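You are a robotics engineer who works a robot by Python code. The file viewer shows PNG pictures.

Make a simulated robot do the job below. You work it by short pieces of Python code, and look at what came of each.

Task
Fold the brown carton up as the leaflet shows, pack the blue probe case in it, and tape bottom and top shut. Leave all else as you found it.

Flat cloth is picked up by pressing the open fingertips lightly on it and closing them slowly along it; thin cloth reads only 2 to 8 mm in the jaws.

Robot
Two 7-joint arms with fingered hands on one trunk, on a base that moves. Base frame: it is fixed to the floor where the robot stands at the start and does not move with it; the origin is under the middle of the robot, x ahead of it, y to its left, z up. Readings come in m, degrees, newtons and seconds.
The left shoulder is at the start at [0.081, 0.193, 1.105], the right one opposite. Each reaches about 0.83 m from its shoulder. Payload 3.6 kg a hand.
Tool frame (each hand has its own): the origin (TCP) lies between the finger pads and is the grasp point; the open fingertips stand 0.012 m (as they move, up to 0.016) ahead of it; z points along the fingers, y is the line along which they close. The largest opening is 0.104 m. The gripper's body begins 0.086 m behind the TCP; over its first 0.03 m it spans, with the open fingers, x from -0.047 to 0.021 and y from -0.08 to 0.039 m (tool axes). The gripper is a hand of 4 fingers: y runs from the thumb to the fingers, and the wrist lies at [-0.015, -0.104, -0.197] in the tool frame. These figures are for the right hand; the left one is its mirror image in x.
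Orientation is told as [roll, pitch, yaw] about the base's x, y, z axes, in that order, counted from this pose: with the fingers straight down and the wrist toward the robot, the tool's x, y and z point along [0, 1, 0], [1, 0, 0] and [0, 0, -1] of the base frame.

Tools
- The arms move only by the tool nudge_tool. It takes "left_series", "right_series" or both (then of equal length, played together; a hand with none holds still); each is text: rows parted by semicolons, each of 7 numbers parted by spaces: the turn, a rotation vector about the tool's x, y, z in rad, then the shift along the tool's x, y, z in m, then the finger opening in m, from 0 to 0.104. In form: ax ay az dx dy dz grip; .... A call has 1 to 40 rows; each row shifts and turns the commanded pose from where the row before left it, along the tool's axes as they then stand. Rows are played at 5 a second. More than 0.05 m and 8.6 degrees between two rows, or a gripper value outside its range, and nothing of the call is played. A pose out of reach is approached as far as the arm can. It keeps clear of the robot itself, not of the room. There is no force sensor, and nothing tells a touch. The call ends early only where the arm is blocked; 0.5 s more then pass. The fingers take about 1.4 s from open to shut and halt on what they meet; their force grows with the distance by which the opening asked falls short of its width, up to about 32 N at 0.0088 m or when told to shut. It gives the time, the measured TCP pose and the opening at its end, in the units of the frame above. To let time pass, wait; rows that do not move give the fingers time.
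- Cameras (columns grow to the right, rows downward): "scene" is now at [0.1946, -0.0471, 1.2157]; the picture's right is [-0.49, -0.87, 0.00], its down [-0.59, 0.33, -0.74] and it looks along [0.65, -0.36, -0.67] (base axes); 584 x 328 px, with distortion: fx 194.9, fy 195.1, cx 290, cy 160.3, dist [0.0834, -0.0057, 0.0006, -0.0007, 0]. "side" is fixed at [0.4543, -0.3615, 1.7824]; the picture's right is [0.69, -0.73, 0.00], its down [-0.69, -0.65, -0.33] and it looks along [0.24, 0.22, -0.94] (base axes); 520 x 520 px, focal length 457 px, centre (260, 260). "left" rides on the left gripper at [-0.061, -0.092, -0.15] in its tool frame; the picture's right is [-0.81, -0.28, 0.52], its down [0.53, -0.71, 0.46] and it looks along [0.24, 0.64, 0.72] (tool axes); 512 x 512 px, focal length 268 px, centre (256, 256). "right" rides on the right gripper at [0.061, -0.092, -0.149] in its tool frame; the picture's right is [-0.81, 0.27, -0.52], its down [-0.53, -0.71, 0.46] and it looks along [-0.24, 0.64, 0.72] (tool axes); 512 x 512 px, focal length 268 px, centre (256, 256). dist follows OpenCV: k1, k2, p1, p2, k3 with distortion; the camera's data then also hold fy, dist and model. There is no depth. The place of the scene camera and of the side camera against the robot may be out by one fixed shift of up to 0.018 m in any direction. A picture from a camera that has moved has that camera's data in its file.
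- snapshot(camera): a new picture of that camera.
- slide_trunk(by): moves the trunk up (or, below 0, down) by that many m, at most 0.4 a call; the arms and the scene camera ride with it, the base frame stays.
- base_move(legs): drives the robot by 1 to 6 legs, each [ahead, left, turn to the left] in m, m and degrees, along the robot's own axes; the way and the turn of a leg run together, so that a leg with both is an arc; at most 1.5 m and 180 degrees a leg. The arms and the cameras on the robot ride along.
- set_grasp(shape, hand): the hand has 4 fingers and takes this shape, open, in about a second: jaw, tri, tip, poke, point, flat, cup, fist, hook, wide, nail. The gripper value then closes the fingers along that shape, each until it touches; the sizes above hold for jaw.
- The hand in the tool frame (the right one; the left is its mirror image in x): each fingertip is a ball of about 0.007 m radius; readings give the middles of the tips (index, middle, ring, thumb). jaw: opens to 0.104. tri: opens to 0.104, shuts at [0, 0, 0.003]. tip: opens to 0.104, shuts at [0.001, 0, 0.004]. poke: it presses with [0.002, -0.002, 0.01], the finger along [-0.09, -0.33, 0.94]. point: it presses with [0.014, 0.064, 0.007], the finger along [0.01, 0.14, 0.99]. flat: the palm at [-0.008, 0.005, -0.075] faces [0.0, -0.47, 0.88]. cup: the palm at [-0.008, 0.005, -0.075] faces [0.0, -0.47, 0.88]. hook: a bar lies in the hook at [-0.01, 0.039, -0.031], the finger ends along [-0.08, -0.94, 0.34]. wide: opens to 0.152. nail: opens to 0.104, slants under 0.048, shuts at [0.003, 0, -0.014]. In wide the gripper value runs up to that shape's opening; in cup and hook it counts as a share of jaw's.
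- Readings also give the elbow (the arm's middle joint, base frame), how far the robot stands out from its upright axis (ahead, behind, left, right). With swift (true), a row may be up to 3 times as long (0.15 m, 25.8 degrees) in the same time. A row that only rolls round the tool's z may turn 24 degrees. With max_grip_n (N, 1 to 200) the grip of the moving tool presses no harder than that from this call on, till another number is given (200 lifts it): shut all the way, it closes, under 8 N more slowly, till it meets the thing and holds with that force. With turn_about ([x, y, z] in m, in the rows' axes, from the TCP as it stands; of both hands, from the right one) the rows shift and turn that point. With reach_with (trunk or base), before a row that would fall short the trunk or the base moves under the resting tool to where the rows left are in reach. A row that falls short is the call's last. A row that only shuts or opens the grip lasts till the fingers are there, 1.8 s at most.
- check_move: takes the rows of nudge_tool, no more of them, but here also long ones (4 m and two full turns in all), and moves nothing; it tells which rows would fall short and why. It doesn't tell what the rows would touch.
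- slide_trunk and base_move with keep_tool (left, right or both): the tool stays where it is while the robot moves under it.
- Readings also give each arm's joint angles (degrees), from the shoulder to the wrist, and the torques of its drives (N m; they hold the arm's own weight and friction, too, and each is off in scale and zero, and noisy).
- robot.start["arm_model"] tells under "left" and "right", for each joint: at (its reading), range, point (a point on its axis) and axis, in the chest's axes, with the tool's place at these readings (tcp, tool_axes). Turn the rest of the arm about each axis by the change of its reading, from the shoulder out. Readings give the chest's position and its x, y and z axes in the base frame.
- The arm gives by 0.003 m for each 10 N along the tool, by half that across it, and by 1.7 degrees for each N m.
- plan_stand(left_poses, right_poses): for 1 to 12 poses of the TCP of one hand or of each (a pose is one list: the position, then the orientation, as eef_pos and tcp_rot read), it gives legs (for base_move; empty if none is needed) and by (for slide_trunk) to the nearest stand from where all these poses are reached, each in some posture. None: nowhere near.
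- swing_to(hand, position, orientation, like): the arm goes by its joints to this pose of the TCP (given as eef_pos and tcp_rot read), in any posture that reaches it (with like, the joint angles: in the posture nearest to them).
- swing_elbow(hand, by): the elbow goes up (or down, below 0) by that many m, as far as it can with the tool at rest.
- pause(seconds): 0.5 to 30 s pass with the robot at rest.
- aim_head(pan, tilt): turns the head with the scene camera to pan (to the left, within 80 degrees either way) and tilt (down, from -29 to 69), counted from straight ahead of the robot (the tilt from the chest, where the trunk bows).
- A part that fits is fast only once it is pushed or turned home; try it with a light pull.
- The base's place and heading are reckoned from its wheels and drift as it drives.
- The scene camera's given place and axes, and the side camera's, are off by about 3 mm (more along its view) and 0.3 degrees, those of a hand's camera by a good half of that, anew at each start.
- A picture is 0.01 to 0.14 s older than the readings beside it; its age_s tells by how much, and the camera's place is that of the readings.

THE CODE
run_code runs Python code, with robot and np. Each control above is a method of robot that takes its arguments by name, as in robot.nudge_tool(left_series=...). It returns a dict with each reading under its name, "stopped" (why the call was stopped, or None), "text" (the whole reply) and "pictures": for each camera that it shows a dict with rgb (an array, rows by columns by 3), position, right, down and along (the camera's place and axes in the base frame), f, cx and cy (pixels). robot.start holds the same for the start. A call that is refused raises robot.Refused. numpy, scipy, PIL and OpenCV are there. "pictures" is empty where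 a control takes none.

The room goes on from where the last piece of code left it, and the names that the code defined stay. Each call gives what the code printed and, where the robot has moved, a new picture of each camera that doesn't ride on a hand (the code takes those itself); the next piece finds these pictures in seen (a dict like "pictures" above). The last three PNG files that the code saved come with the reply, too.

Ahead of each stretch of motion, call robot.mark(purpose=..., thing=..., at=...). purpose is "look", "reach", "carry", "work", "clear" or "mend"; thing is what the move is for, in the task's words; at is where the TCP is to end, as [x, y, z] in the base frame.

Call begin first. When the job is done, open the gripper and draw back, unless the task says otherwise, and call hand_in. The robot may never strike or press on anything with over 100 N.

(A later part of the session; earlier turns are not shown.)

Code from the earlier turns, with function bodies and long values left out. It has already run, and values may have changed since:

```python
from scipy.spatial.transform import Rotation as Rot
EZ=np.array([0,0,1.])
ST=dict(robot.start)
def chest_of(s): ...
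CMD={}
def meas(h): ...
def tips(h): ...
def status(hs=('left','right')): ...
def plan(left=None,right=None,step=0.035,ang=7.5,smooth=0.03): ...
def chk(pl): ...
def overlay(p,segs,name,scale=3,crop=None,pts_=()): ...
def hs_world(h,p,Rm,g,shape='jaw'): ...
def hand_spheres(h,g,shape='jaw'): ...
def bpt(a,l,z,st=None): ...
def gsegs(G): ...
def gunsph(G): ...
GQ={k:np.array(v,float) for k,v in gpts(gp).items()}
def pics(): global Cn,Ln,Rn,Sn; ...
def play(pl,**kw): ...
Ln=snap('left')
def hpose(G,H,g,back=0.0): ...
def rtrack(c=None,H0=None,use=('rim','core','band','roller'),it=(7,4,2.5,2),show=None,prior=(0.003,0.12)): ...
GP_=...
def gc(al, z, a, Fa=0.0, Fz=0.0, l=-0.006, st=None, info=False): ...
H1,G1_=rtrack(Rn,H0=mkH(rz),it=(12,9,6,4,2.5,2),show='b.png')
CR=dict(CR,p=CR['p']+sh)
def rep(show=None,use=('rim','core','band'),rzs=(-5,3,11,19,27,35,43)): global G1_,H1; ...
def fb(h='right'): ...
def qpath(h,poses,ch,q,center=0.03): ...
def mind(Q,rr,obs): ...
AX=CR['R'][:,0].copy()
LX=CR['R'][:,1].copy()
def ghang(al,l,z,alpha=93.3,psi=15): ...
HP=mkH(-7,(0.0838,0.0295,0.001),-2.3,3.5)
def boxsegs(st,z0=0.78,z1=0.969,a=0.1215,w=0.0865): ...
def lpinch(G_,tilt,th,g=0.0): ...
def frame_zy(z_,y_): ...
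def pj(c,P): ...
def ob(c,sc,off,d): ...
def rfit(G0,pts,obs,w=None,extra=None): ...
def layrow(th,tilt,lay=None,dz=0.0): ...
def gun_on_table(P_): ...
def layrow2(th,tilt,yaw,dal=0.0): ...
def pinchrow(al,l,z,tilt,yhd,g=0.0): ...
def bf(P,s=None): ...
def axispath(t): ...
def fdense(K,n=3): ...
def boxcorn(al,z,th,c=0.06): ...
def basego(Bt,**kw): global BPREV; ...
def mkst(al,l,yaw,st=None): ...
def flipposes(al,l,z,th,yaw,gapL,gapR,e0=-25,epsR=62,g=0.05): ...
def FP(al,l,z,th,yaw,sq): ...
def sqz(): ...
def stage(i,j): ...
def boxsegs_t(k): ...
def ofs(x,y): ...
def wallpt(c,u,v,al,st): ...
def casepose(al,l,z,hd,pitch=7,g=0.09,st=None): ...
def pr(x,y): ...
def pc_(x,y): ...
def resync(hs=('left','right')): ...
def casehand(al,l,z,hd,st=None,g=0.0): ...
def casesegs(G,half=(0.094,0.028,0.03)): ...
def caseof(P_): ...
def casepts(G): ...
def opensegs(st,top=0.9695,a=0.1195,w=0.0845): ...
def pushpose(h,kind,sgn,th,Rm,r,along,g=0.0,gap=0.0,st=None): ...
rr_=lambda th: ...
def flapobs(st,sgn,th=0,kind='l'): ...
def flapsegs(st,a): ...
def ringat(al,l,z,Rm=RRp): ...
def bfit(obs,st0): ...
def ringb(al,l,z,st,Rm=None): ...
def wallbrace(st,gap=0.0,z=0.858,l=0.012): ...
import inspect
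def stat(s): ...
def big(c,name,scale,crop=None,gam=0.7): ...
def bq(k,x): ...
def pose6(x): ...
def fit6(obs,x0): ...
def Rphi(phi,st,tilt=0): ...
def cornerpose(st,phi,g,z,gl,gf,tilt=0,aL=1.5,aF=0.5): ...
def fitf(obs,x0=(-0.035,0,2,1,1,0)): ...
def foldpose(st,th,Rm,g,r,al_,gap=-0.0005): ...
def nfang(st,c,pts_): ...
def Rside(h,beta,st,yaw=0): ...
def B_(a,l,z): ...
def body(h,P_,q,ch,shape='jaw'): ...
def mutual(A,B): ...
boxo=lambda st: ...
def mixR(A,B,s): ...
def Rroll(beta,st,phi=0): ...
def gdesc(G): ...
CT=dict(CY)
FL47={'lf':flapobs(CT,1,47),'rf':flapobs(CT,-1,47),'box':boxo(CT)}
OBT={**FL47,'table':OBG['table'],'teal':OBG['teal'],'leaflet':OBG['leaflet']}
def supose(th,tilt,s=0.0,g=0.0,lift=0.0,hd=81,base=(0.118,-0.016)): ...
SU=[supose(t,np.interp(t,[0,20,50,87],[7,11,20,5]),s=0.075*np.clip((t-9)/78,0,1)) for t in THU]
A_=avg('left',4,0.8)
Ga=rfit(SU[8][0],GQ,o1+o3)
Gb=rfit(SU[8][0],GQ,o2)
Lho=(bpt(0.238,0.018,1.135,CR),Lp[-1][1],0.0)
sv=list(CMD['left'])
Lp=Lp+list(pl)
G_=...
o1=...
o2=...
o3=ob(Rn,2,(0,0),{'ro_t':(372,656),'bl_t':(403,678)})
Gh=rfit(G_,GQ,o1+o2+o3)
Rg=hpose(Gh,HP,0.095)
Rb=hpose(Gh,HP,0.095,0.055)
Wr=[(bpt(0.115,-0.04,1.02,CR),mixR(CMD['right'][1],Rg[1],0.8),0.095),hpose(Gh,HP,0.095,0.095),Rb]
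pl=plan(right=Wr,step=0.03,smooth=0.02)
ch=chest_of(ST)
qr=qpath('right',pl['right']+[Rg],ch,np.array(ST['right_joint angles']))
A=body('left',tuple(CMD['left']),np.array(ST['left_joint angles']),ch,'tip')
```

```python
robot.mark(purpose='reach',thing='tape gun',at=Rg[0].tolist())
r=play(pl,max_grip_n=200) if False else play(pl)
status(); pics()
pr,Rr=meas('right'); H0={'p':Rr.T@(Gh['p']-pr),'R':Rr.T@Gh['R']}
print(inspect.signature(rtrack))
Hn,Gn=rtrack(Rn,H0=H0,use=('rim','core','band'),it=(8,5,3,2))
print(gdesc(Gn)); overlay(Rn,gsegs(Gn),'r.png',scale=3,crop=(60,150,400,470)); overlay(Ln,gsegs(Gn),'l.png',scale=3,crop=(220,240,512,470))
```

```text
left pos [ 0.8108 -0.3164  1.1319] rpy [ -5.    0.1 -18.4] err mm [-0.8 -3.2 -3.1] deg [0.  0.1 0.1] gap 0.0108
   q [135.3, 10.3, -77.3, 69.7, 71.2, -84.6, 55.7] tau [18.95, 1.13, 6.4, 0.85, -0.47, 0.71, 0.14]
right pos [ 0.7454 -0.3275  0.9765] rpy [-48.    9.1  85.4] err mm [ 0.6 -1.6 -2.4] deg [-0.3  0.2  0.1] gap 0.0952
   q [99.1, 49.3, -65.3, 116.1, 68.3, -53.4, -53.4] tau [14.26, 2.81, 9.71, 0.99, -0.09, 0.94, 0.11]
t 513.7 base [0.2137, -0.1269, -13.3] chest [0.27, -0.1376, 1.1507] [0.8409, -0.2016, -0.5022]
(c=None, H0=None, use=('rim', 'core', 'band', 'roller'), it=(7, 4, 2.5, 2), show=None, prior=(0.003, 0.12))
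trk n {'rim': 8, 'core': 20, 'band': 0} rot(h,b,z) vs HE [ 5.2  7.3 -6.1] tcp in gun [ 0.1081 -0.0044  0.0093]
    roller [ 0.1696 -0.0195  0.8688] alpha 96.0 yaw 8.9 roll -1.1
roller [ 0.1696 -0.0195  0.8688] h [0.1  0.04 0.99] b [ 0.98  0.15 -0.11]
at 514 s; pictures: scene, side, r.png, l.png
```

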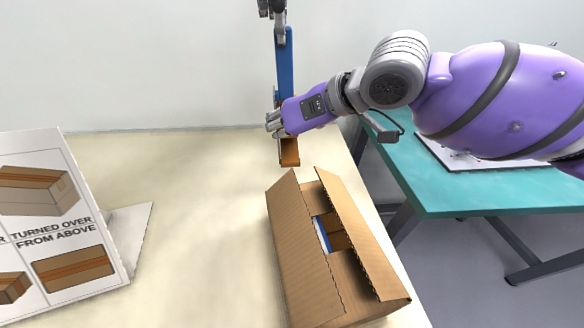

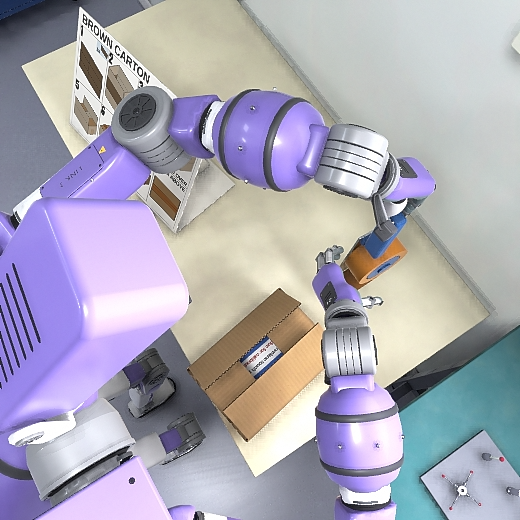

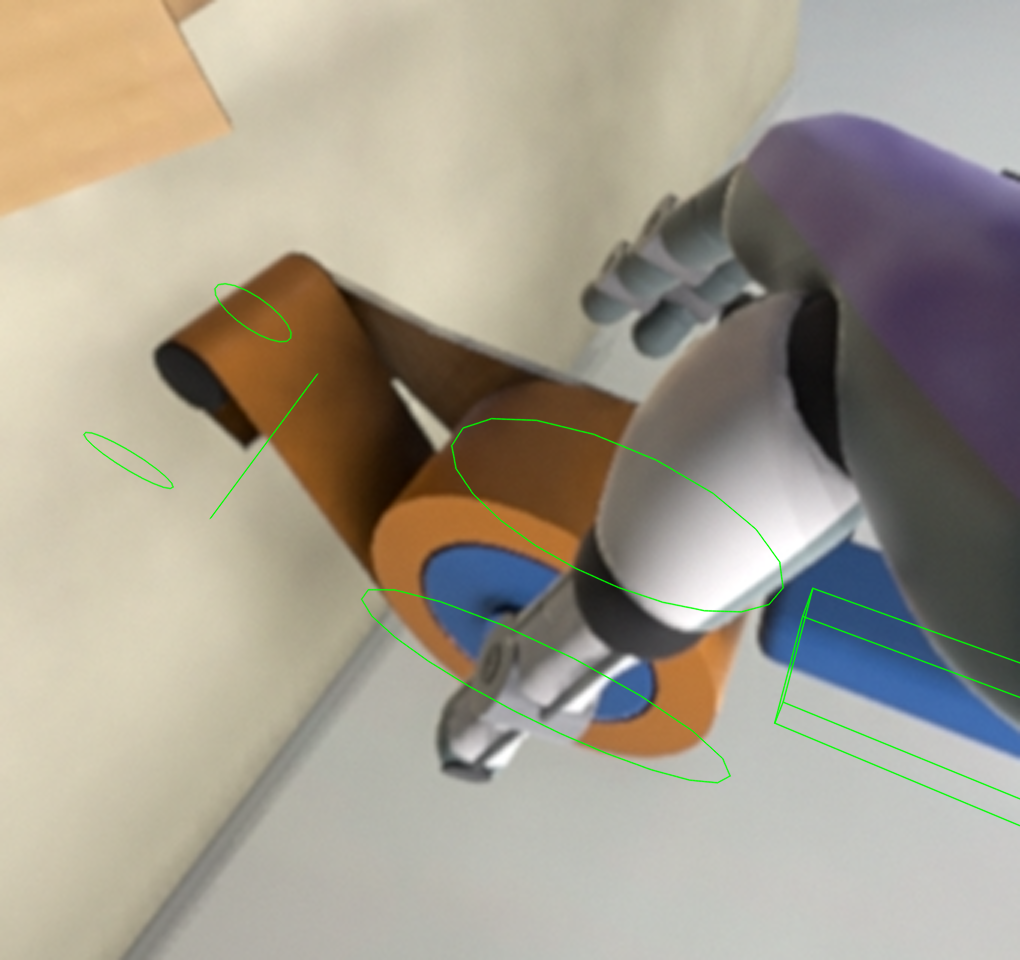

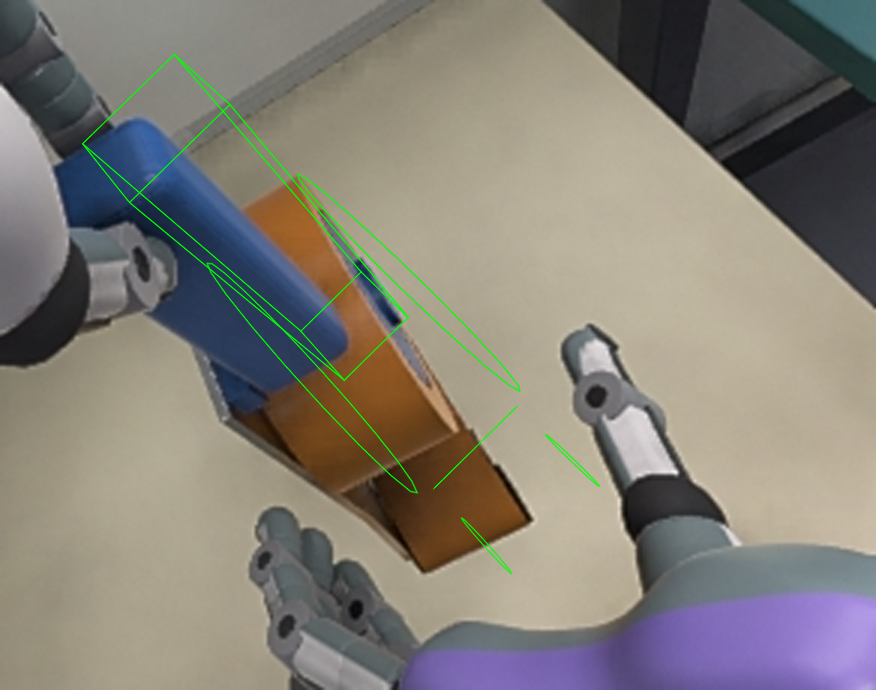

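```python
pics(); print(ST['t']); big(Rn,'r.png',3,(60,150,400,470),0.8); big(Ln,'l.png',4,(220,240,480,450),0.85)
```

```text
513.7
at 514 s; pictures: r.png, l.png
```

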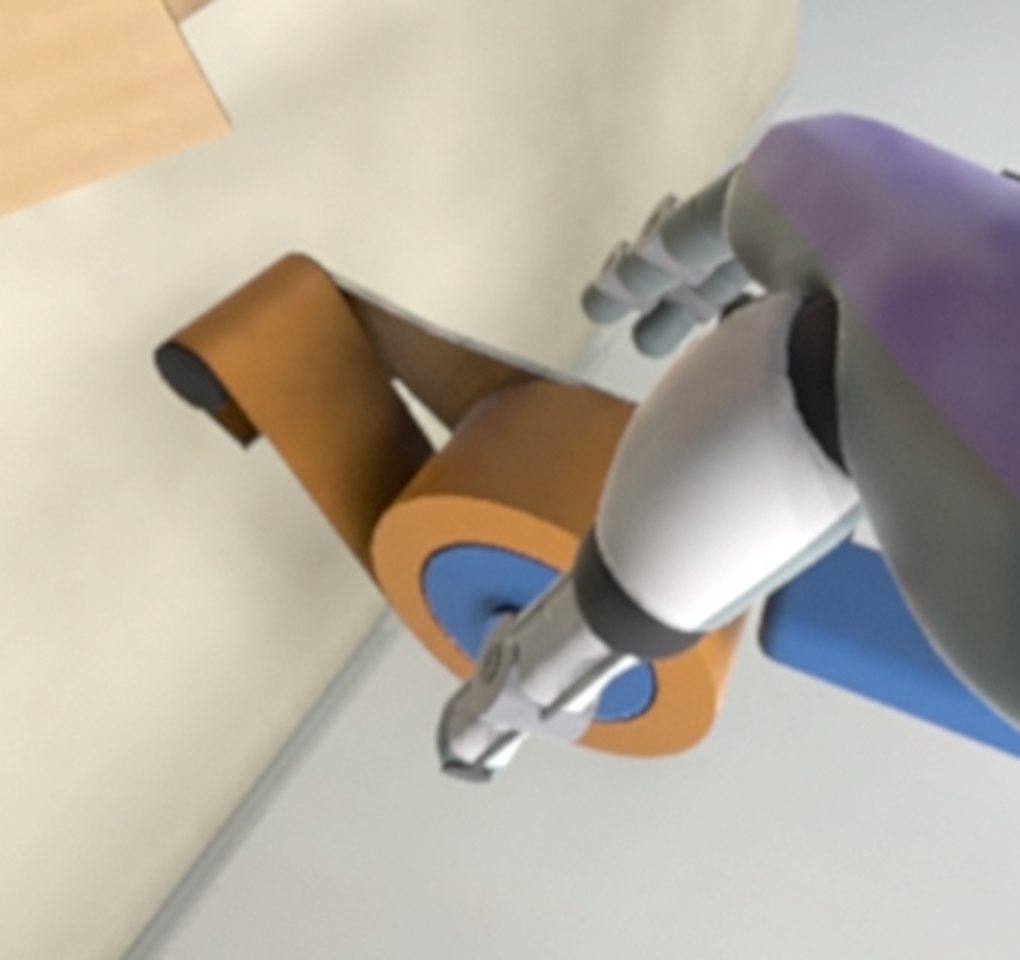

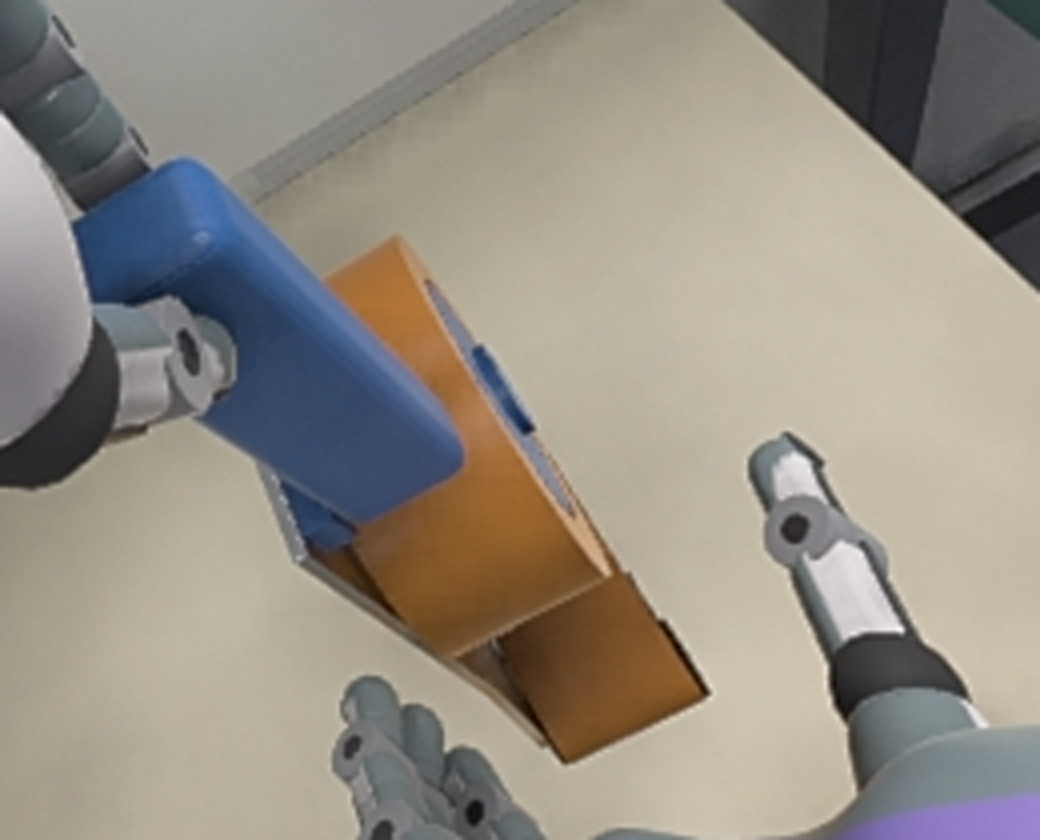

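```python
o1=ob(Ln,4,(220,240),{'he_tn':(203,235),'hs_tn':(470,465),'hs_bn':(358,526),'rf_t':(710,692),'rf_b':(568,764),'hub':(507,388)})
o3=ob(Rn,3,(60,150),{'ro_t':(190,377),'bl_t':(247,445),'hs_tf':(760,650)})
Gh=rfit(Gh,GQ,o1+o3); print(gdesc(Gh))
H0={'p':Rr.T@(Gh['p']-pr),'R':Rr.T@Gh['R']}
Hn,Gn=rtrack(Rn,H0=H0,use=('rim','core','band'),it=(5,3,2)); print(gdesc(Gn)); print(np.round((tips('left')-Gn['p'])@Gn['R'],4)[[0,3]]); print(np.round((tips('right')-Gn['p'])@Gn['R'],4))
overlay(Rn,gsegs(Gn),'r.png',scale=3,crop=(60,150,400,470)); overlay(Ln,gsegs(Gn),'l.png',scale=4,crop=(220,240,480,450))
for G_ in (Gh,Gn): print(bf(hpose(G_,HP,0.095)[0]))
print('HP',HP['p'],(-HP['R'].T@HP['p']))
```

```text
res [-0.1, -0.0, -2.4, 1.7, 1.5, 0.0, -0.2, 1.7, -0.4, 1.4, 0.0, 0.9, 0.3, 1.9, 0.2, 3.0, -1.2, 0.9]
roller [0.1785 0.0094 0.8581] h [0.1  0.03 0.99] b [ 0.99 -0.1  -0.09]
trk n {'rim': 33, 'core': 30, 'band': 14} rot(h,b,z) vs HE [-9.8  8.7 -5.9] tcp in gun [ 0.1175 -0.0134 -0.0224]
    roller [0.1801 0.0108 0.8576] alpha 95.2 yaw -6.2 roll -2.0
roller [0.1801 0.0108 0.8576] h [0.09 0.02 1.  ] b [ 0.99 -0.11 -0.09]
[[ 0.2763  0.0397 -0.0012]
 [ 0.2757  0.0155  0.0013]]
[[ 0.1027 -0.023   0.0285]
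 [ 0.1169 -0.0138  0.0341]
 [ 0.1315 -0.0064  0.0372]
 [ 0.1236 -0.0007 -0.0772]]
[0.216  0.0098 0.9387]
[0.217  0.0107 0.9384]
HP [0.0845 0.0052 0.0269] [0.0838 0.0295 0.001 ]
at 514 s; pictures: r.png, l.png
```

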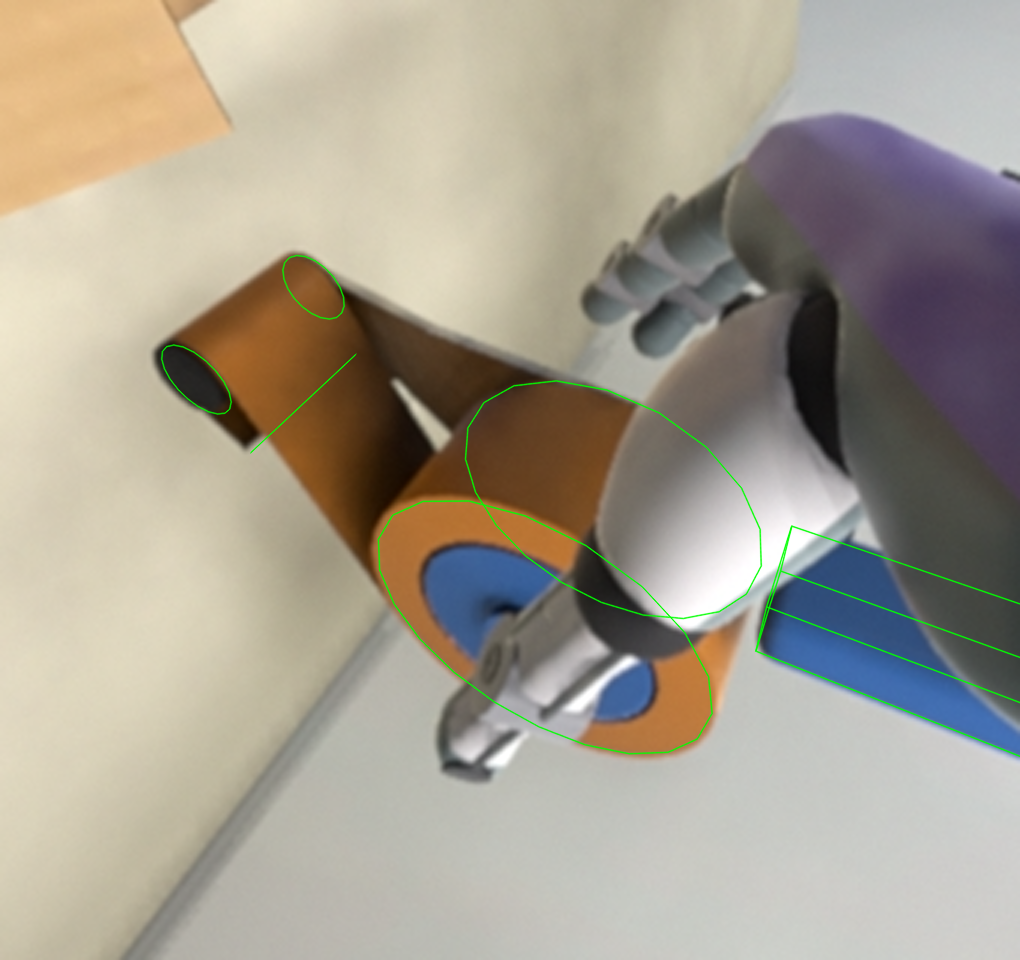

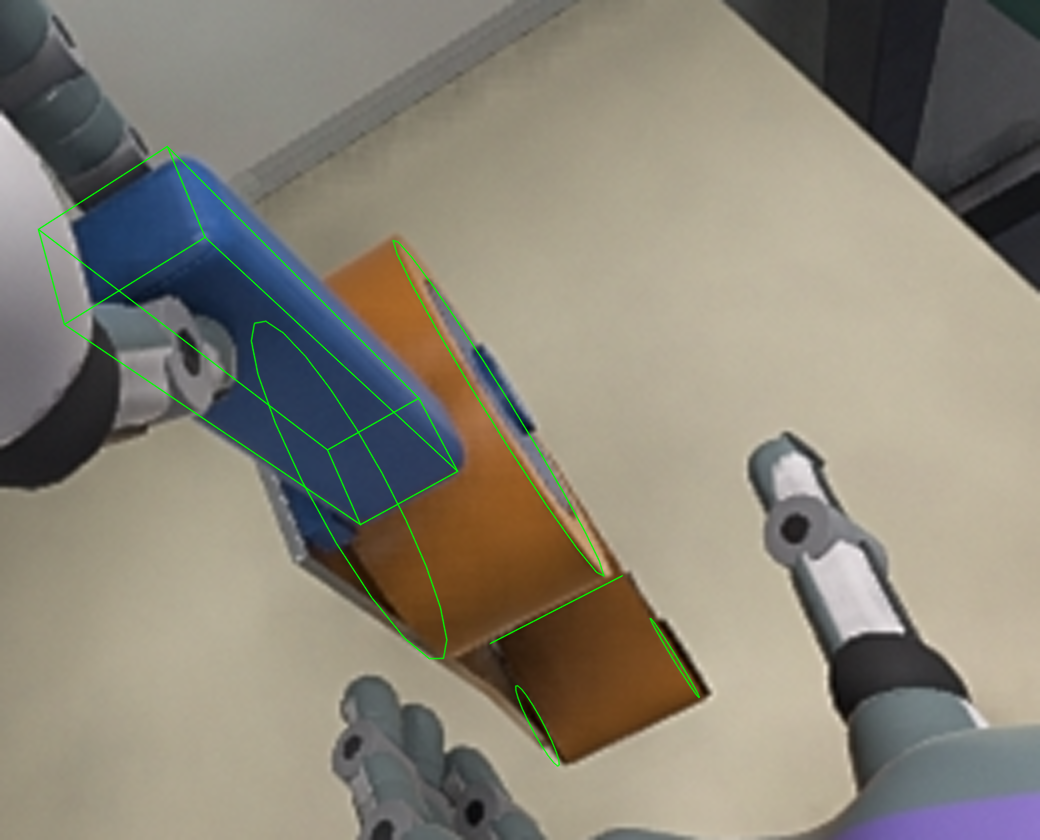

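```python
RBI=np.array([0,0.001,0.0015])
def hp_(G,g,back=0.0):
    P_=hpose(G,HP,g,back); return (P_[0]+RBI,P_[1],g)
pl=plan(right=[hp_(Gn,0.095,0.05),hp_(Gn,0.09,0.025),hp_(Gn,0.08,0.0)],step=0.016,ang=5,smooth=0.008)
print([round(mutual(gunsph(Gn),hs_world('right',*P_)),3) for P_ in pl['right']])
robot.mark(purpose='reach',thing='tape gun',at=pl['right'][-1][0].tolist())
r=play(pl); status(('right',)); print(ST['left_finger_gap'])
rep(rzs=(-12,-7,-2)); print(np.round((tips('right')-G1_['p'])@G1_['R'],4))
overlay(Rn,gsegs(G1_),'r.png',scale=3,crop=(40,150,400,470))
```

```text
[0.021, 0.024, 0.017, 0.013, 0.009]
right pos [ 0.7902 -0.3179  0.9371] rpy [-47.8   5.4  77.1] err mm [ 0.5 -2.  -2.8] deg [-0.3  0.1 -0. ] gap 0.0845
   q [94.9, 41.6, -66.8, 107.7, 55.4, -49.8, -43.7] tau [15.47, 2.34, 9.59, 1.43, -0.24, 0.95, 0.11]
t 515.2 base [0.2137, -0.1269, -13.3] chest [0.27, -0.1376, 1.1507] [0.8409, -0.2016, -0.5023]
0.0108
F left [-0.3  0.5 -4. ] right [-1.5 -0.4  0.7] err mm L [-0.3 -3.3 -3.1] R [ 0.8 -1.8 -2.8] gap 0.0845 t 515.2
trk n {'rim': 34, 'core': 26, 'band': 14} rot(h,b,z) vs HE [-2.1  3.5 -6.3] tcp in gun [0.0813 0.0309 0.0023]
    roller [0.1785 0.0085 0.8594] alpha 95.9 yaw -6.0 roll -2.2
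[[ 0.0707  0.029   0.0478]
 [ 0.0852  0.0388  0.05  ]
 [ 0.0997  0.0458  0.0526]
 [ 0.0814  0.0359 -0.041 ]]
at 515 s; pictures: scene, side, r.png
```

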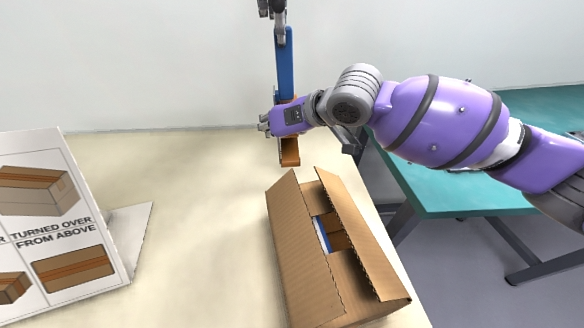

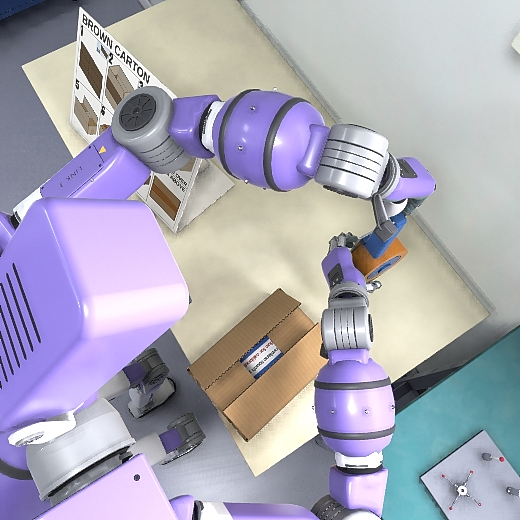

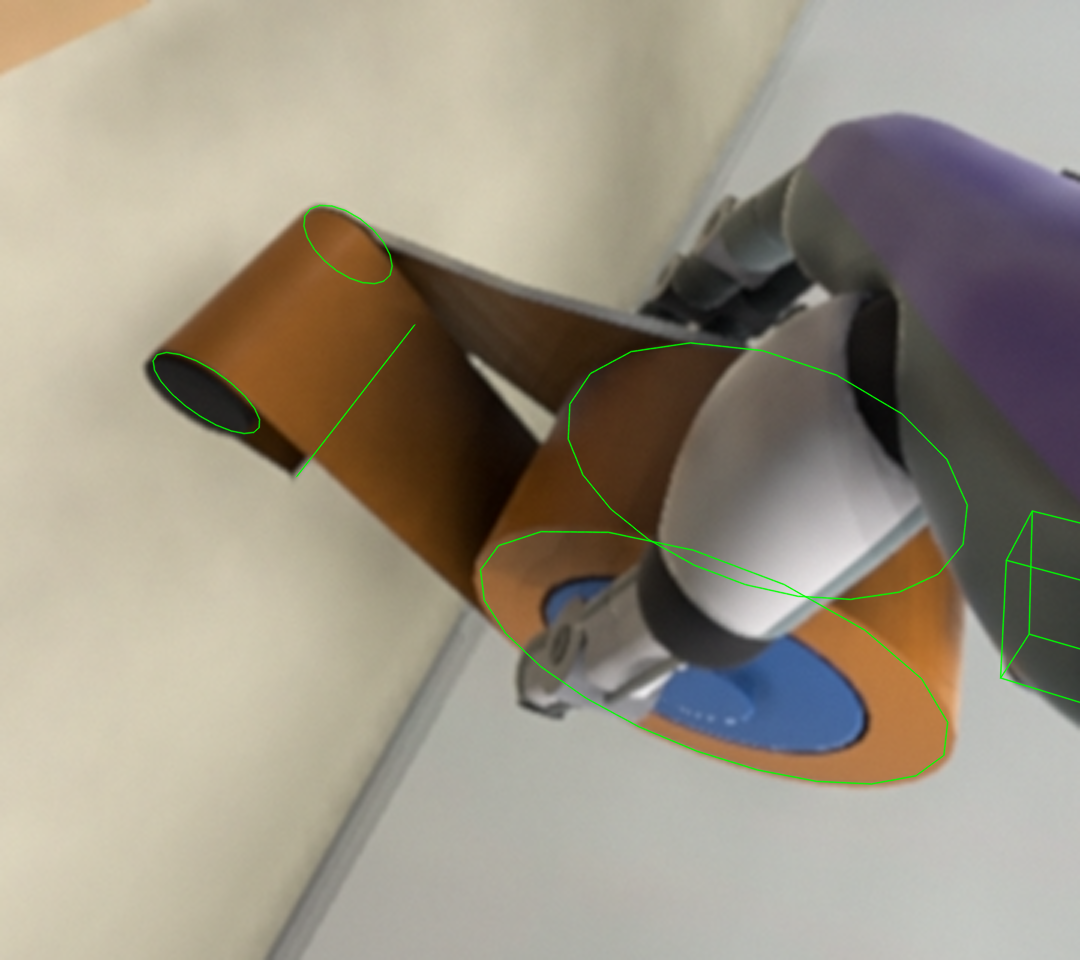

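```python
P_=(CMD['right'][0]+G1_['R']@np.array([0.002,-0.001,-0.001]),CMD['right'][1],0.066)
r=play({'right':[P_,(P_[0],P_[1],0.055),(P_[0],P_[1],0.0)]},max_grip_n=200)
rep(rzs=(-12,-7,-2)); print(np.round((tips('right')-G1_['p'])@G1_['R'],4),ST['left_finger_gap'])
overlay(Rn,gsegs(G1_),'r.png',scale=3,crop=(40,150,400,470))
```

```text
F left [-0.5  0.3 -4.2] right [-0.1  0.1  0.6] err mm L [-0.4 -3.4 -3.2] R [ 0.7 -1.6 -3.5] gap 0.0431 t 517.1
trk n {'rim': 40, 'core': 23, 'band': 14} rot(h,b,z) vs HE [-1.1  4.3 -6.2] tcp in gun [0.0831 0.0301 0.0014]
    roller [0.178  0.0093 0.8591] alpha 96.0 yaw -5.2 roll -1.5
[[ 0.0733  0.0283  0.0342]
 [ 0.0879  0.0385  0.0343]
 [ 0.1024  0.0443  0.034 ]
 [ 0.0823  0.0326 -0.0289]] 0.0108
at 517 s; pictures: scene, side, r.png
```

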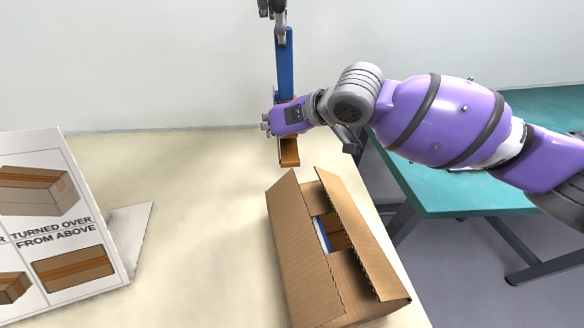

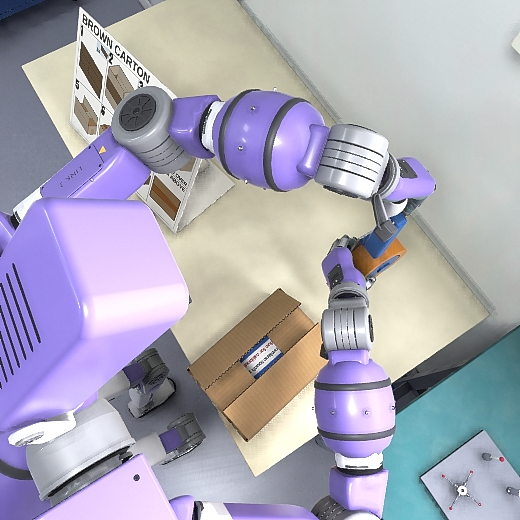

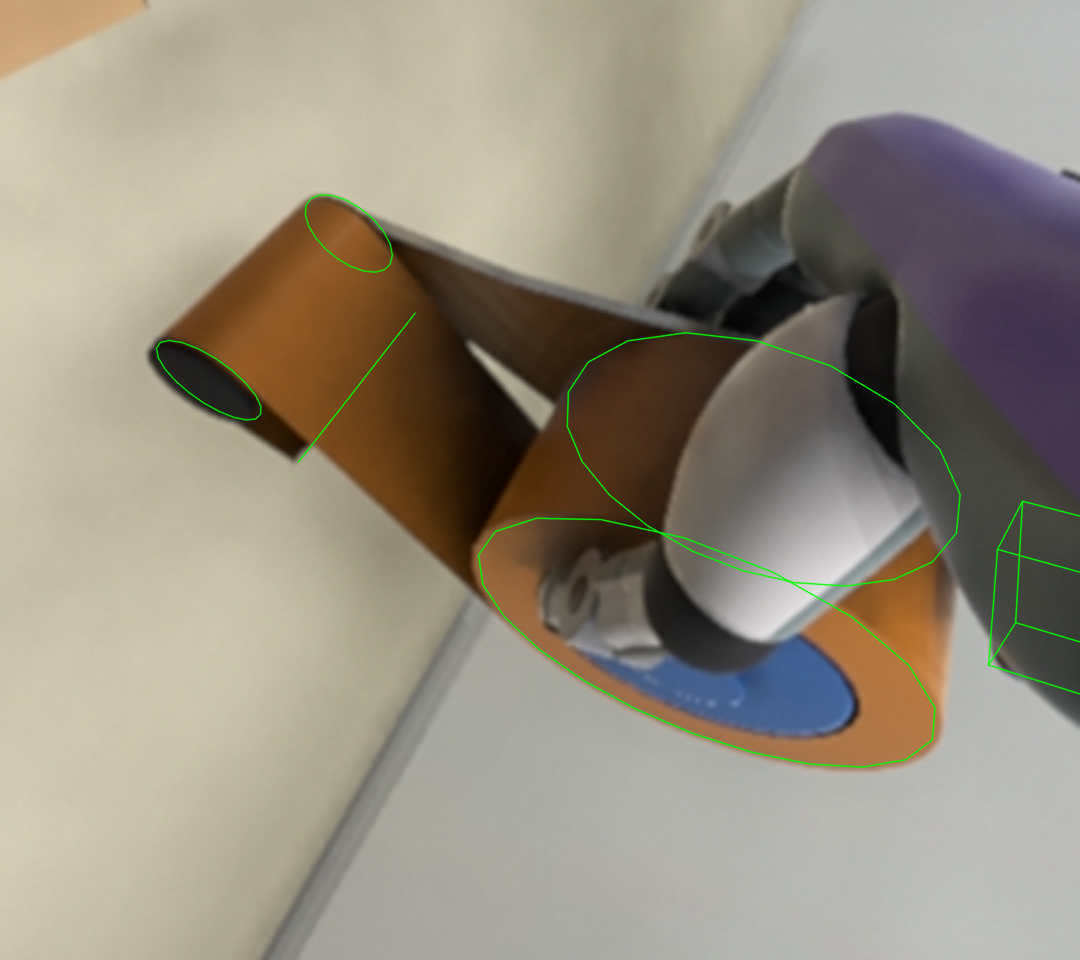

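```python
r=play({'right':[tuple(CMD['right'])]*2}); print(ST['right_finger_gap'])
if ST['right_finger_gap']<0.0425:
    robot.mark(purpose='clear',thing='tape gun',at=(CMD['left'][0]+EZ*0.04).tolist())
    r=play({'left':[(CMD['left'][0],CMD['left'][1],0.05)]})
rep(rzs=(-12,-7,-2)); print(np.round((tips('right')-G1_['p'])@G1_['R'],4),ST['left_finger_gap'])
```

```text
0.0425
F left [-1.3  0.8 -3.9] right [-0.8 -0.2  1.1] err mm L [-0.3 -3.3 -3.3] R [ 1.  -1.6 -3.5] gap 0.0425 t 517.6
trk n {'rim': 40, 'core': 23, 'band': 14} rot(h,b,z) vs HE [-1.   4.2 -6.2] tcp in gun [0.0832 0.0302 0.0014]
    roller [0.1782 0.0092 0.859 ] alpha 96.0 yaw -5.1 roll -1.4
[[ 0.0722  0.0281  0.0335]
 [ 0.0856  0.0393  0.0342]
 [ 0.1024  0.0452  0.0343]
 [ 0.0824  0.0327 -0.0289]] 0.0108
at 518 s; pictures: scene, side
```

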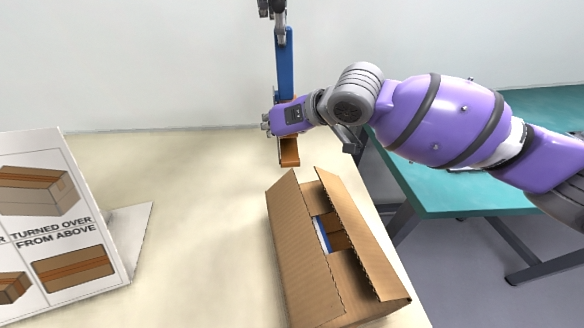

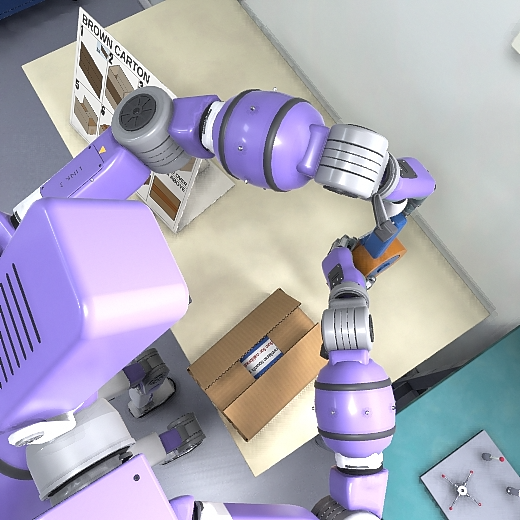

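```python
print(r['text'][:2500]); print(np.array(ST['right_fingertips']))
```

```text
t: 517.6
left_eef_pos: [0.8108, -0.3164, 1.1317]
left_tcp_rot: [-4.9, 0.1, -18.4]
left_finger_gap: 0.0108
left_shape: tip
left_fingertips: [[-0.0014, 0.0068, 0.0027], [0.0092, -0.0016, -0.0591], [0.0258, -0.0039, -0.0658], [-0.0019, -0.0164, 0.0022]]
left_joint angles: [135.2, 10.3, -77.3, 69.7, 71.1, -84.6, 55.7]
left_joint torques: [19.01, 1.15, 6.78, 0.19, -0.62, 0.91, 0.18]
left_elbow: [0.6311, 0.0051, 1.2298]
right_eef_pos: [0.7894, -0.3184, 0.9386]
right_tcp_rot: [-47.8, 5.4, 77.1]
right_finger_gap: 0.0425
right_shape: jaw
right_fingertips: [[0.0078, 0.0328, 0.004], [-0.0096, 0.0323, 0.0051], [-0.0266, 0.0311, 0.0], [0.0013, -0.0302, 0.0032]]
right_joint angles: [95.0, 41.8, -66.7, 107.9, 55.7, -50.0, -43.6]
right_joint torques: [15.28, 1.91, 9.27, 1.56, -0.17, 0.78, 0.14]
right_elbow: [0.4207, -0.5664, 1.0469]
right joints allow a turn about the tool's z of: [140.0, -210.0]
trunk travel left (down, up): [-0.376, 0.16]
robot x, y, heading: [0.2137, -0.1269, -13.3]
stands out: [0.67, 0.266, 0.292, 0.453]
chest position: [0.27, -0.1376, 1.1507]
chest axes: [[0.8409, -0.2016, -0.5023], [0.2332, 0.9724, 0.0], [0.4884, -0.1171, 0.8647]]
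head pan, tilt: [-6.1, 45.0]
[[ 0.0078  0.0328  0.004 ]
 [-0.0096  0.0323  0.0051]
 [-0.0266  0.0311  0.    ]
 [ 0.0013 -0.0302  0.0032]]
at 518 s; pictures: none, as the robot has not moved
```

```python
robot.mark(purpose='clear',thing='tape gun',at=(CMD['left'][0]+EZ*0.04).tolist())
r=play({'left':[(CMD['left'][0],CMD['left'][1],0.052)]})
rep(rzs=(-12,-7,-2)); print(np.round((tips('right')-G1_['p'])@G1_['R'],4),ST['left_finger_gap']); print(np.round((tips('left')-G1_['p'])@G1_['R'],4))
overlay(Ln,gsegs(G1_)+boxsegs(CT,0.782,0.883,0.1195,0.0845),'l.png',scale=2)
```

```text
F left [0.1 0.1 0.5] right [-1.1  0.6 -5.3] err mm L [-0.5 -3.4 -3.1] R [ 0.3 -2.5 -3.4] gap 0.0422 t 519.2
trk n {'rim': 38, 'core': 26, 'band': 14} rot(h,b,z) vs HE [-2.2  5.7 -3.5] tcp in gun [ 0.0865  0.0284 -0.0017]
    roller [0.1756 0.0145 0.8574] alpha 98.6 yaw -6.6 roll -0.2
[[ 0.0761  0.0281  0.0302]
 [ 0.0903  0.0362  0.0309]
 [ 0.1055  0.0418  0.032 ]
 [ 0.0863  0.0317 -0.0313]] 0.0518
[[ 0.2818  0.0534  0.0048]
 [ 0.3269  0.0096  0.0204]
 [ 0.3328  0.0061  0.0364]
 [ 0.2725 -0.0135  0.0076]]
at 519 s; pictures: scene, side, l.png
```

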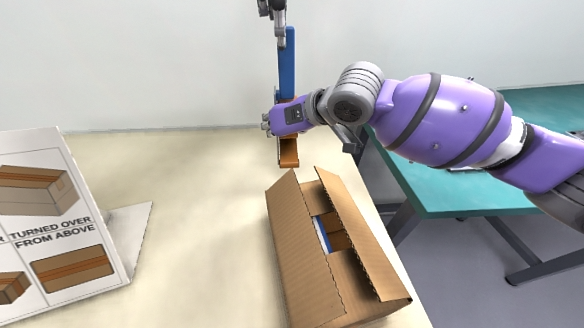

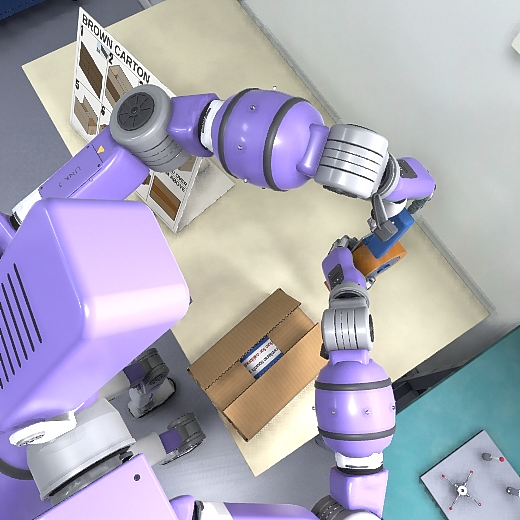

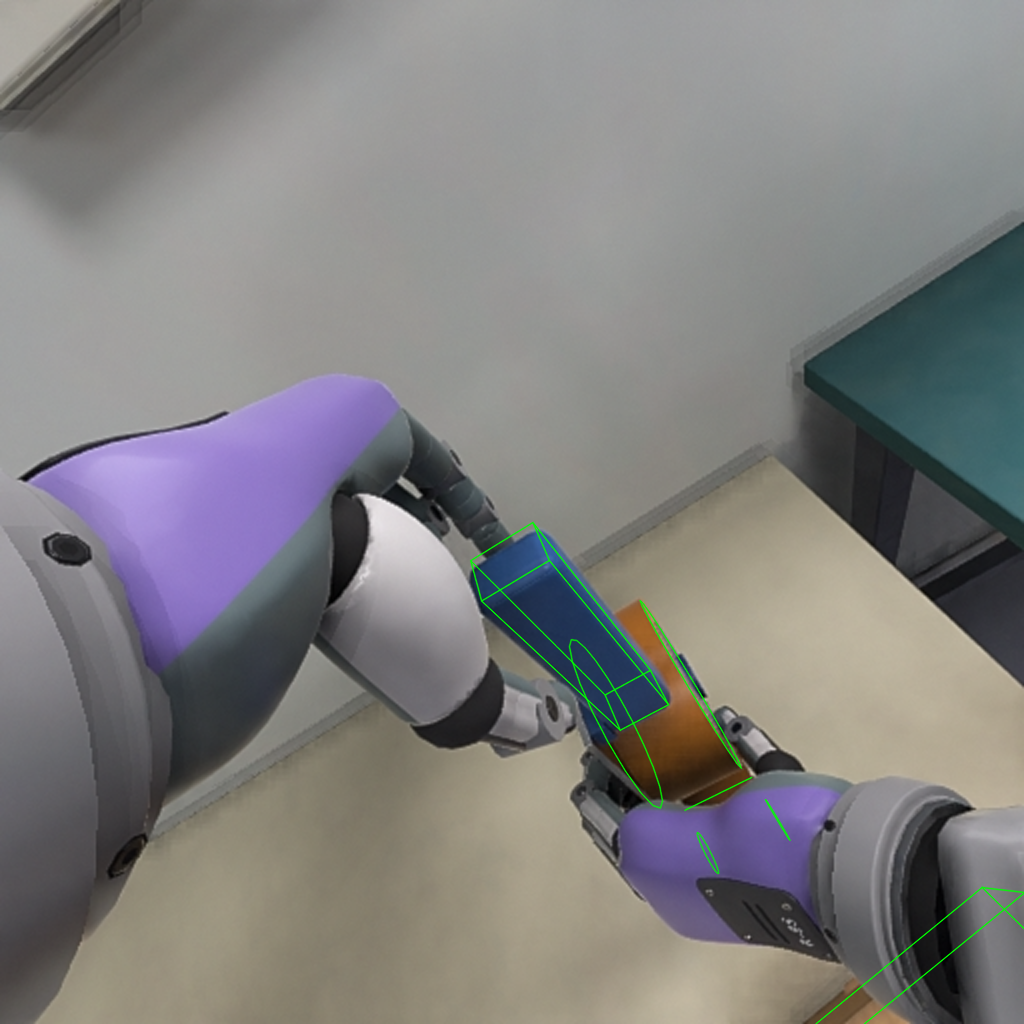

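```python
GP_.update(piv=np.array([0.0855,0.029,-0.0005]),rh=-2.0,rb=5.0,d0=-5.0)
def Rst(st,tilt=0): return Rot.from_rotvec(-st['R'][:,0]*np.radians(tilt)).as_matrix()@np.column_stack([st['R'][:,0],-st['R'][:,1],-EZ])
def strad(z,g,al=-0.079,l=0.0,st=None):
    st=CT if st is None else st
    return (bpt(al,l,z,st)+np.array([0.002,0.002,0]),Rst(st),g)
print(np.linalg.det(Rst(CT)),np.round(hand_spheres('left',0.06,'tip')[0][[0,15]],4))
L0=tuple(CMD['left']); Sp_=strad(0.972,0.062)
Wl=[(L0[0]+LX*0.045+EZ*0.004,L0[1],0.06),(bpt(0.17,0.11,1.12,CR),mixR(L0[1],Sp_[1],0.25),0.062),(bpt(-0.02,0.085,1.04,CR),mixR(L0[1],Sp_[1],0.8),0.062),(Sp_[0]+EZ*0.02+LX*0.015,Sp_[1],0.062),Sp_]
Lp=list(plan(left=Wl,step=0.04,ang=7.5,smooth=0.02)['left']); n=len(Lp)
Rhov=gc(0.195,0.862,90,l=0,st=CT); R0=tuple(CMD['right'])
Rp=[]
for k in range(n):
    s=np.clip((k-1)/6,0,1); s=s*s*(3-2*s); Rp.append((R0[0]+(Rhov[0]-R0[0])*s,mixR(R0[1],Rhov[1],s),0.0))
ch=chest_of(ST); ql=qpath('left',Lp,ch,np.array(ST['left_joint angles'])); qr=qpath('right',Rp,ch,np.array(ST['right_joint angles']))
def gunat(P_,H): return {'p':P_[0]+P_[1]@H['p'],'R':P_[1]@H['R']}
for k in range(n):
    A=body('left',Lp[k],ql[k][0],ch,'tip'); B=body('right',(Rp[k][0],Rp[k][1],0.05),qr[k][0],ch); Gs=gunsph(gunat(Rp[k],H1))
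    print(k,bf(Lp[k][0],CT),int(ql[k][2]),mind(*A,{x:OBT[x] for x in('lf','rf','leaflet')}),'mut %.3f gun %.3f'%(mutual(A,B),mutual(A,Gs)),mind(*B,{x:OBT[x] for x in('lf','rf')}),int(qr[k][2]))
print(chk({'left':Lp,'right':Rp}))
```

```text
1.0000000000000002 [[-0.006   0.0375  0.004 ]
 [-0.     -0.0375  0.003 ]]
0 [0.2754 0.0462 1.1377] 28 {'lf': 0.222, 'rf': 0.233, 'leaflet': 0.172} mut 0.093 gun 0.019 {'lf': 0.067, 'rf': 0.056} 35
1 [0.2577 0.0704 1.133 ] 29 {'lf': 0.215, 'rf': 0.232, 'leaflet': 0.165} mut 0.094 gun 0.031 {'lf': 0.067, 'rf': 0.056} 35
2 [0.2342 0.09   1.1259] 31 {'lf': 0.207, 'rf': 0.23, 'leaflet': 0.16} mut 0.098 gun 0.045 {'lf': 0.065, 'rf': 0.057} 34
3 [0.2085 0.1045 1.1173] 32 {'lf': 0.2, 'rf': 0.225, 'leaflet': 0.157} mut 0.087 gun 0.059 {'lf': 0.06, 'rf': 0.058} 33
4 [0.177  0.1048 1.1044] 34 {'lf': 0.179, 'rf': 0.197, 'leaflet': 0.153} mut 0.070 gun 0.063 {'lf': 0.052, 'rf': 0.056} 31
5 [0.1447 0.1034 1.0909] 30 {'lf': 0.152, 'rf': 0.172, 'leaflet': 0.149} mut 0.056 gun 0.074 {'lf': 0.046, 'rf': 0.05} 30
6 [0.1125 0.102  1.0774] 24 {'lf': 0.131, 'rf': 0.152, 'leaflet': 0.145} mut 0.053 gun 0.084 {'lf': 0.042, 'rf': 0.046} 29
7 [0.0803 0.1006 1.064 ] 18 {'lf': 0.116, 'rf': 0.139, 'leaflet': 0.142} mut 0.057 gun 0.102 {'lf': 0.04, 'rf': 0.045} 28
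8 [0.048  0.0993 1.0505] 13 {'lf': 0.102, 'rf': 0.127, 'leaflet': 0.138} mut 0.069 gun 0.128 {'lf': 0.04, 'rf': 0.045} 28
9 [0.017 0.092 1.037] 9 {'lf': 0.087, 'rf': 0.111, 'leaflet': 0.132} mut 0.080 gun 0.156 {'lf': 0.04, 'rf': 0.045} 28
10 [-0.0108  0.0705  1.0236] 7 {'lf': 0.069, 'rf': 0.087, 'leaflet': 0.121} mut 0.076 gun 0.175 {'lf': 0.04, 'rf': 0.045} 28
11 [-0.038   0.0482  1.0104] 6 {'lf': 0.057, 'rf': 0.064, 'leaflet': 0.111} mut 0.077 gun 0.199 {'lf': 0.04, 'rf': 0.045} 28
12 [-0.0649  0.0258  0.9969] 6 {'lf': 0.054, 'rf': 0.043, 'leaflet': 0.103} mut 0.084 gun 0.227 {'lf': 0.04, 'rf': 0.045} 28
13 [-0.0772  0.0021  0.972 ] 8 {'lf': 0.023, 'rf': 0.02, 'leaflet': 0.093} mut 0.082 gun 0.238 {'lf': 0.04, 'rf': 0.045} 28
check 14 rows: every row is in reach
left fingertips at the last pose, as now bent (base frame): [[0.456, -0.328, 0.967], [0.469, -0.292, 1.019], [0.485, -0.29, 1.027], [0.462, -0.261, 0.968]]
right fingertips at the last pose, as now bent (base frame): [[0.762, -0.288, 0.937], [0.771, -0.288, 0.951], [0.777, -0.288, 0.966], [0.76, -0.35, 0.946]]
True
at 519 s; pictures: scene, side
```

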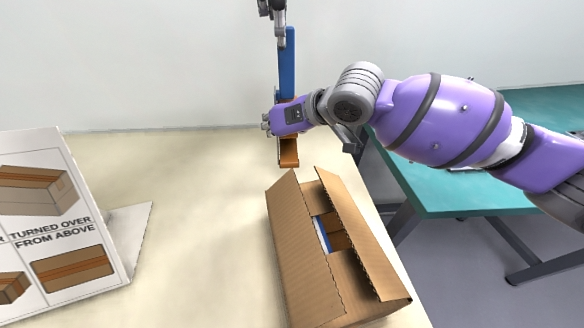

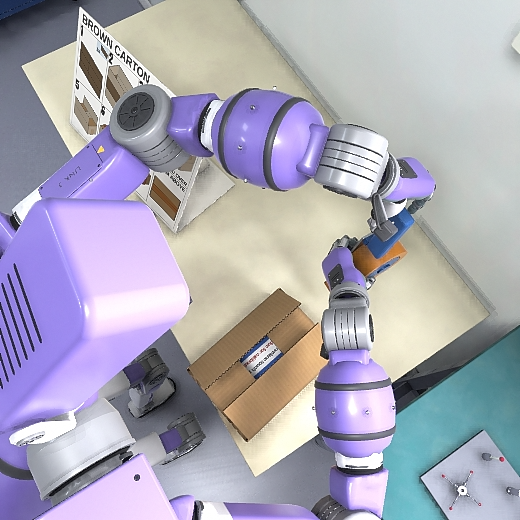

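```python
robot.mark(purpose='reach',thing='brown carton: long top flaps',at=Lp[-1][0].tolist())
r=play({'left':Lp,'right':Rp}); status()
rep(rzs=(-12,-7,-2,3)); print(bf(G1_['p'],CT),bf(tips('left'),CT)[[0,3]])
sg=boxsegs(CT,0.782,0.883,0.1195,0.0845)+flapsegs(CT,(90,90,46,50))[8:]
overlay(Ln,sg,'l.png',scale=2); overlay(Rn,sg+gsegs(G1_),'r.png',scale=2)
```

```text
left pos [ 0.4599 -0.2968  0.9695] rpy [ -0.1   0.2 -94.3] err mm [-1.1 -4.4 -2.5] deg [0.2 0.1 0.2] gap 0.0596
   q [116.3, 18.3, -81.2, 135.1, 70.8, -68.1, 38.7] tau [11.16, -0.18, 5.27, 1.71, -0.2, 0.47, 0.02]
right pos [ 0.7591 -0.3192  0.9469] rpy [-55.7   5.2  87.6] err mm [-0.2 -0.8 -2. ] deg [-0.3  0.1 -0.1] gap 0.0422
   q [92.1, 50.4, -67.2, 114.5, 63.0, -38.6, -59.1] tau [17.06, 3.47, 12.38, 2.04, -0.35, 1.92, -0.1]
t 522.5 base [0.2136, -0.1269, -13.3] chest [0.27, -0.1382, 1.1516] [0.8417, -0.2017, -0.5009]
F left [ 0.4  0.3 -0. ] right [-0.1  1.  -5.8] err mm L [-0.4 -4.5 -2.5] R [-0.1 -0.8 -2. ] gap 0.0422 t 522.5
trk n {'rim': 39, 'core': 23, 'band': 14} rot(h,b,z) vs HE [-1.5  4.7 -2.8] tcp in gun [ 0.0851  0.028  -0.0011]
    roller [0.1573 0.0008 0.8625] alpha 91.3 yaw 5.4 roll -0.6
[ 0.1921 -0.0013  0.8625] [[-0.0767 -0.0393  0.965 ]
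 [-0.0781  0.0366  0.9662]]
at 522 s; pictures: scene, side, l.png, r.png
```

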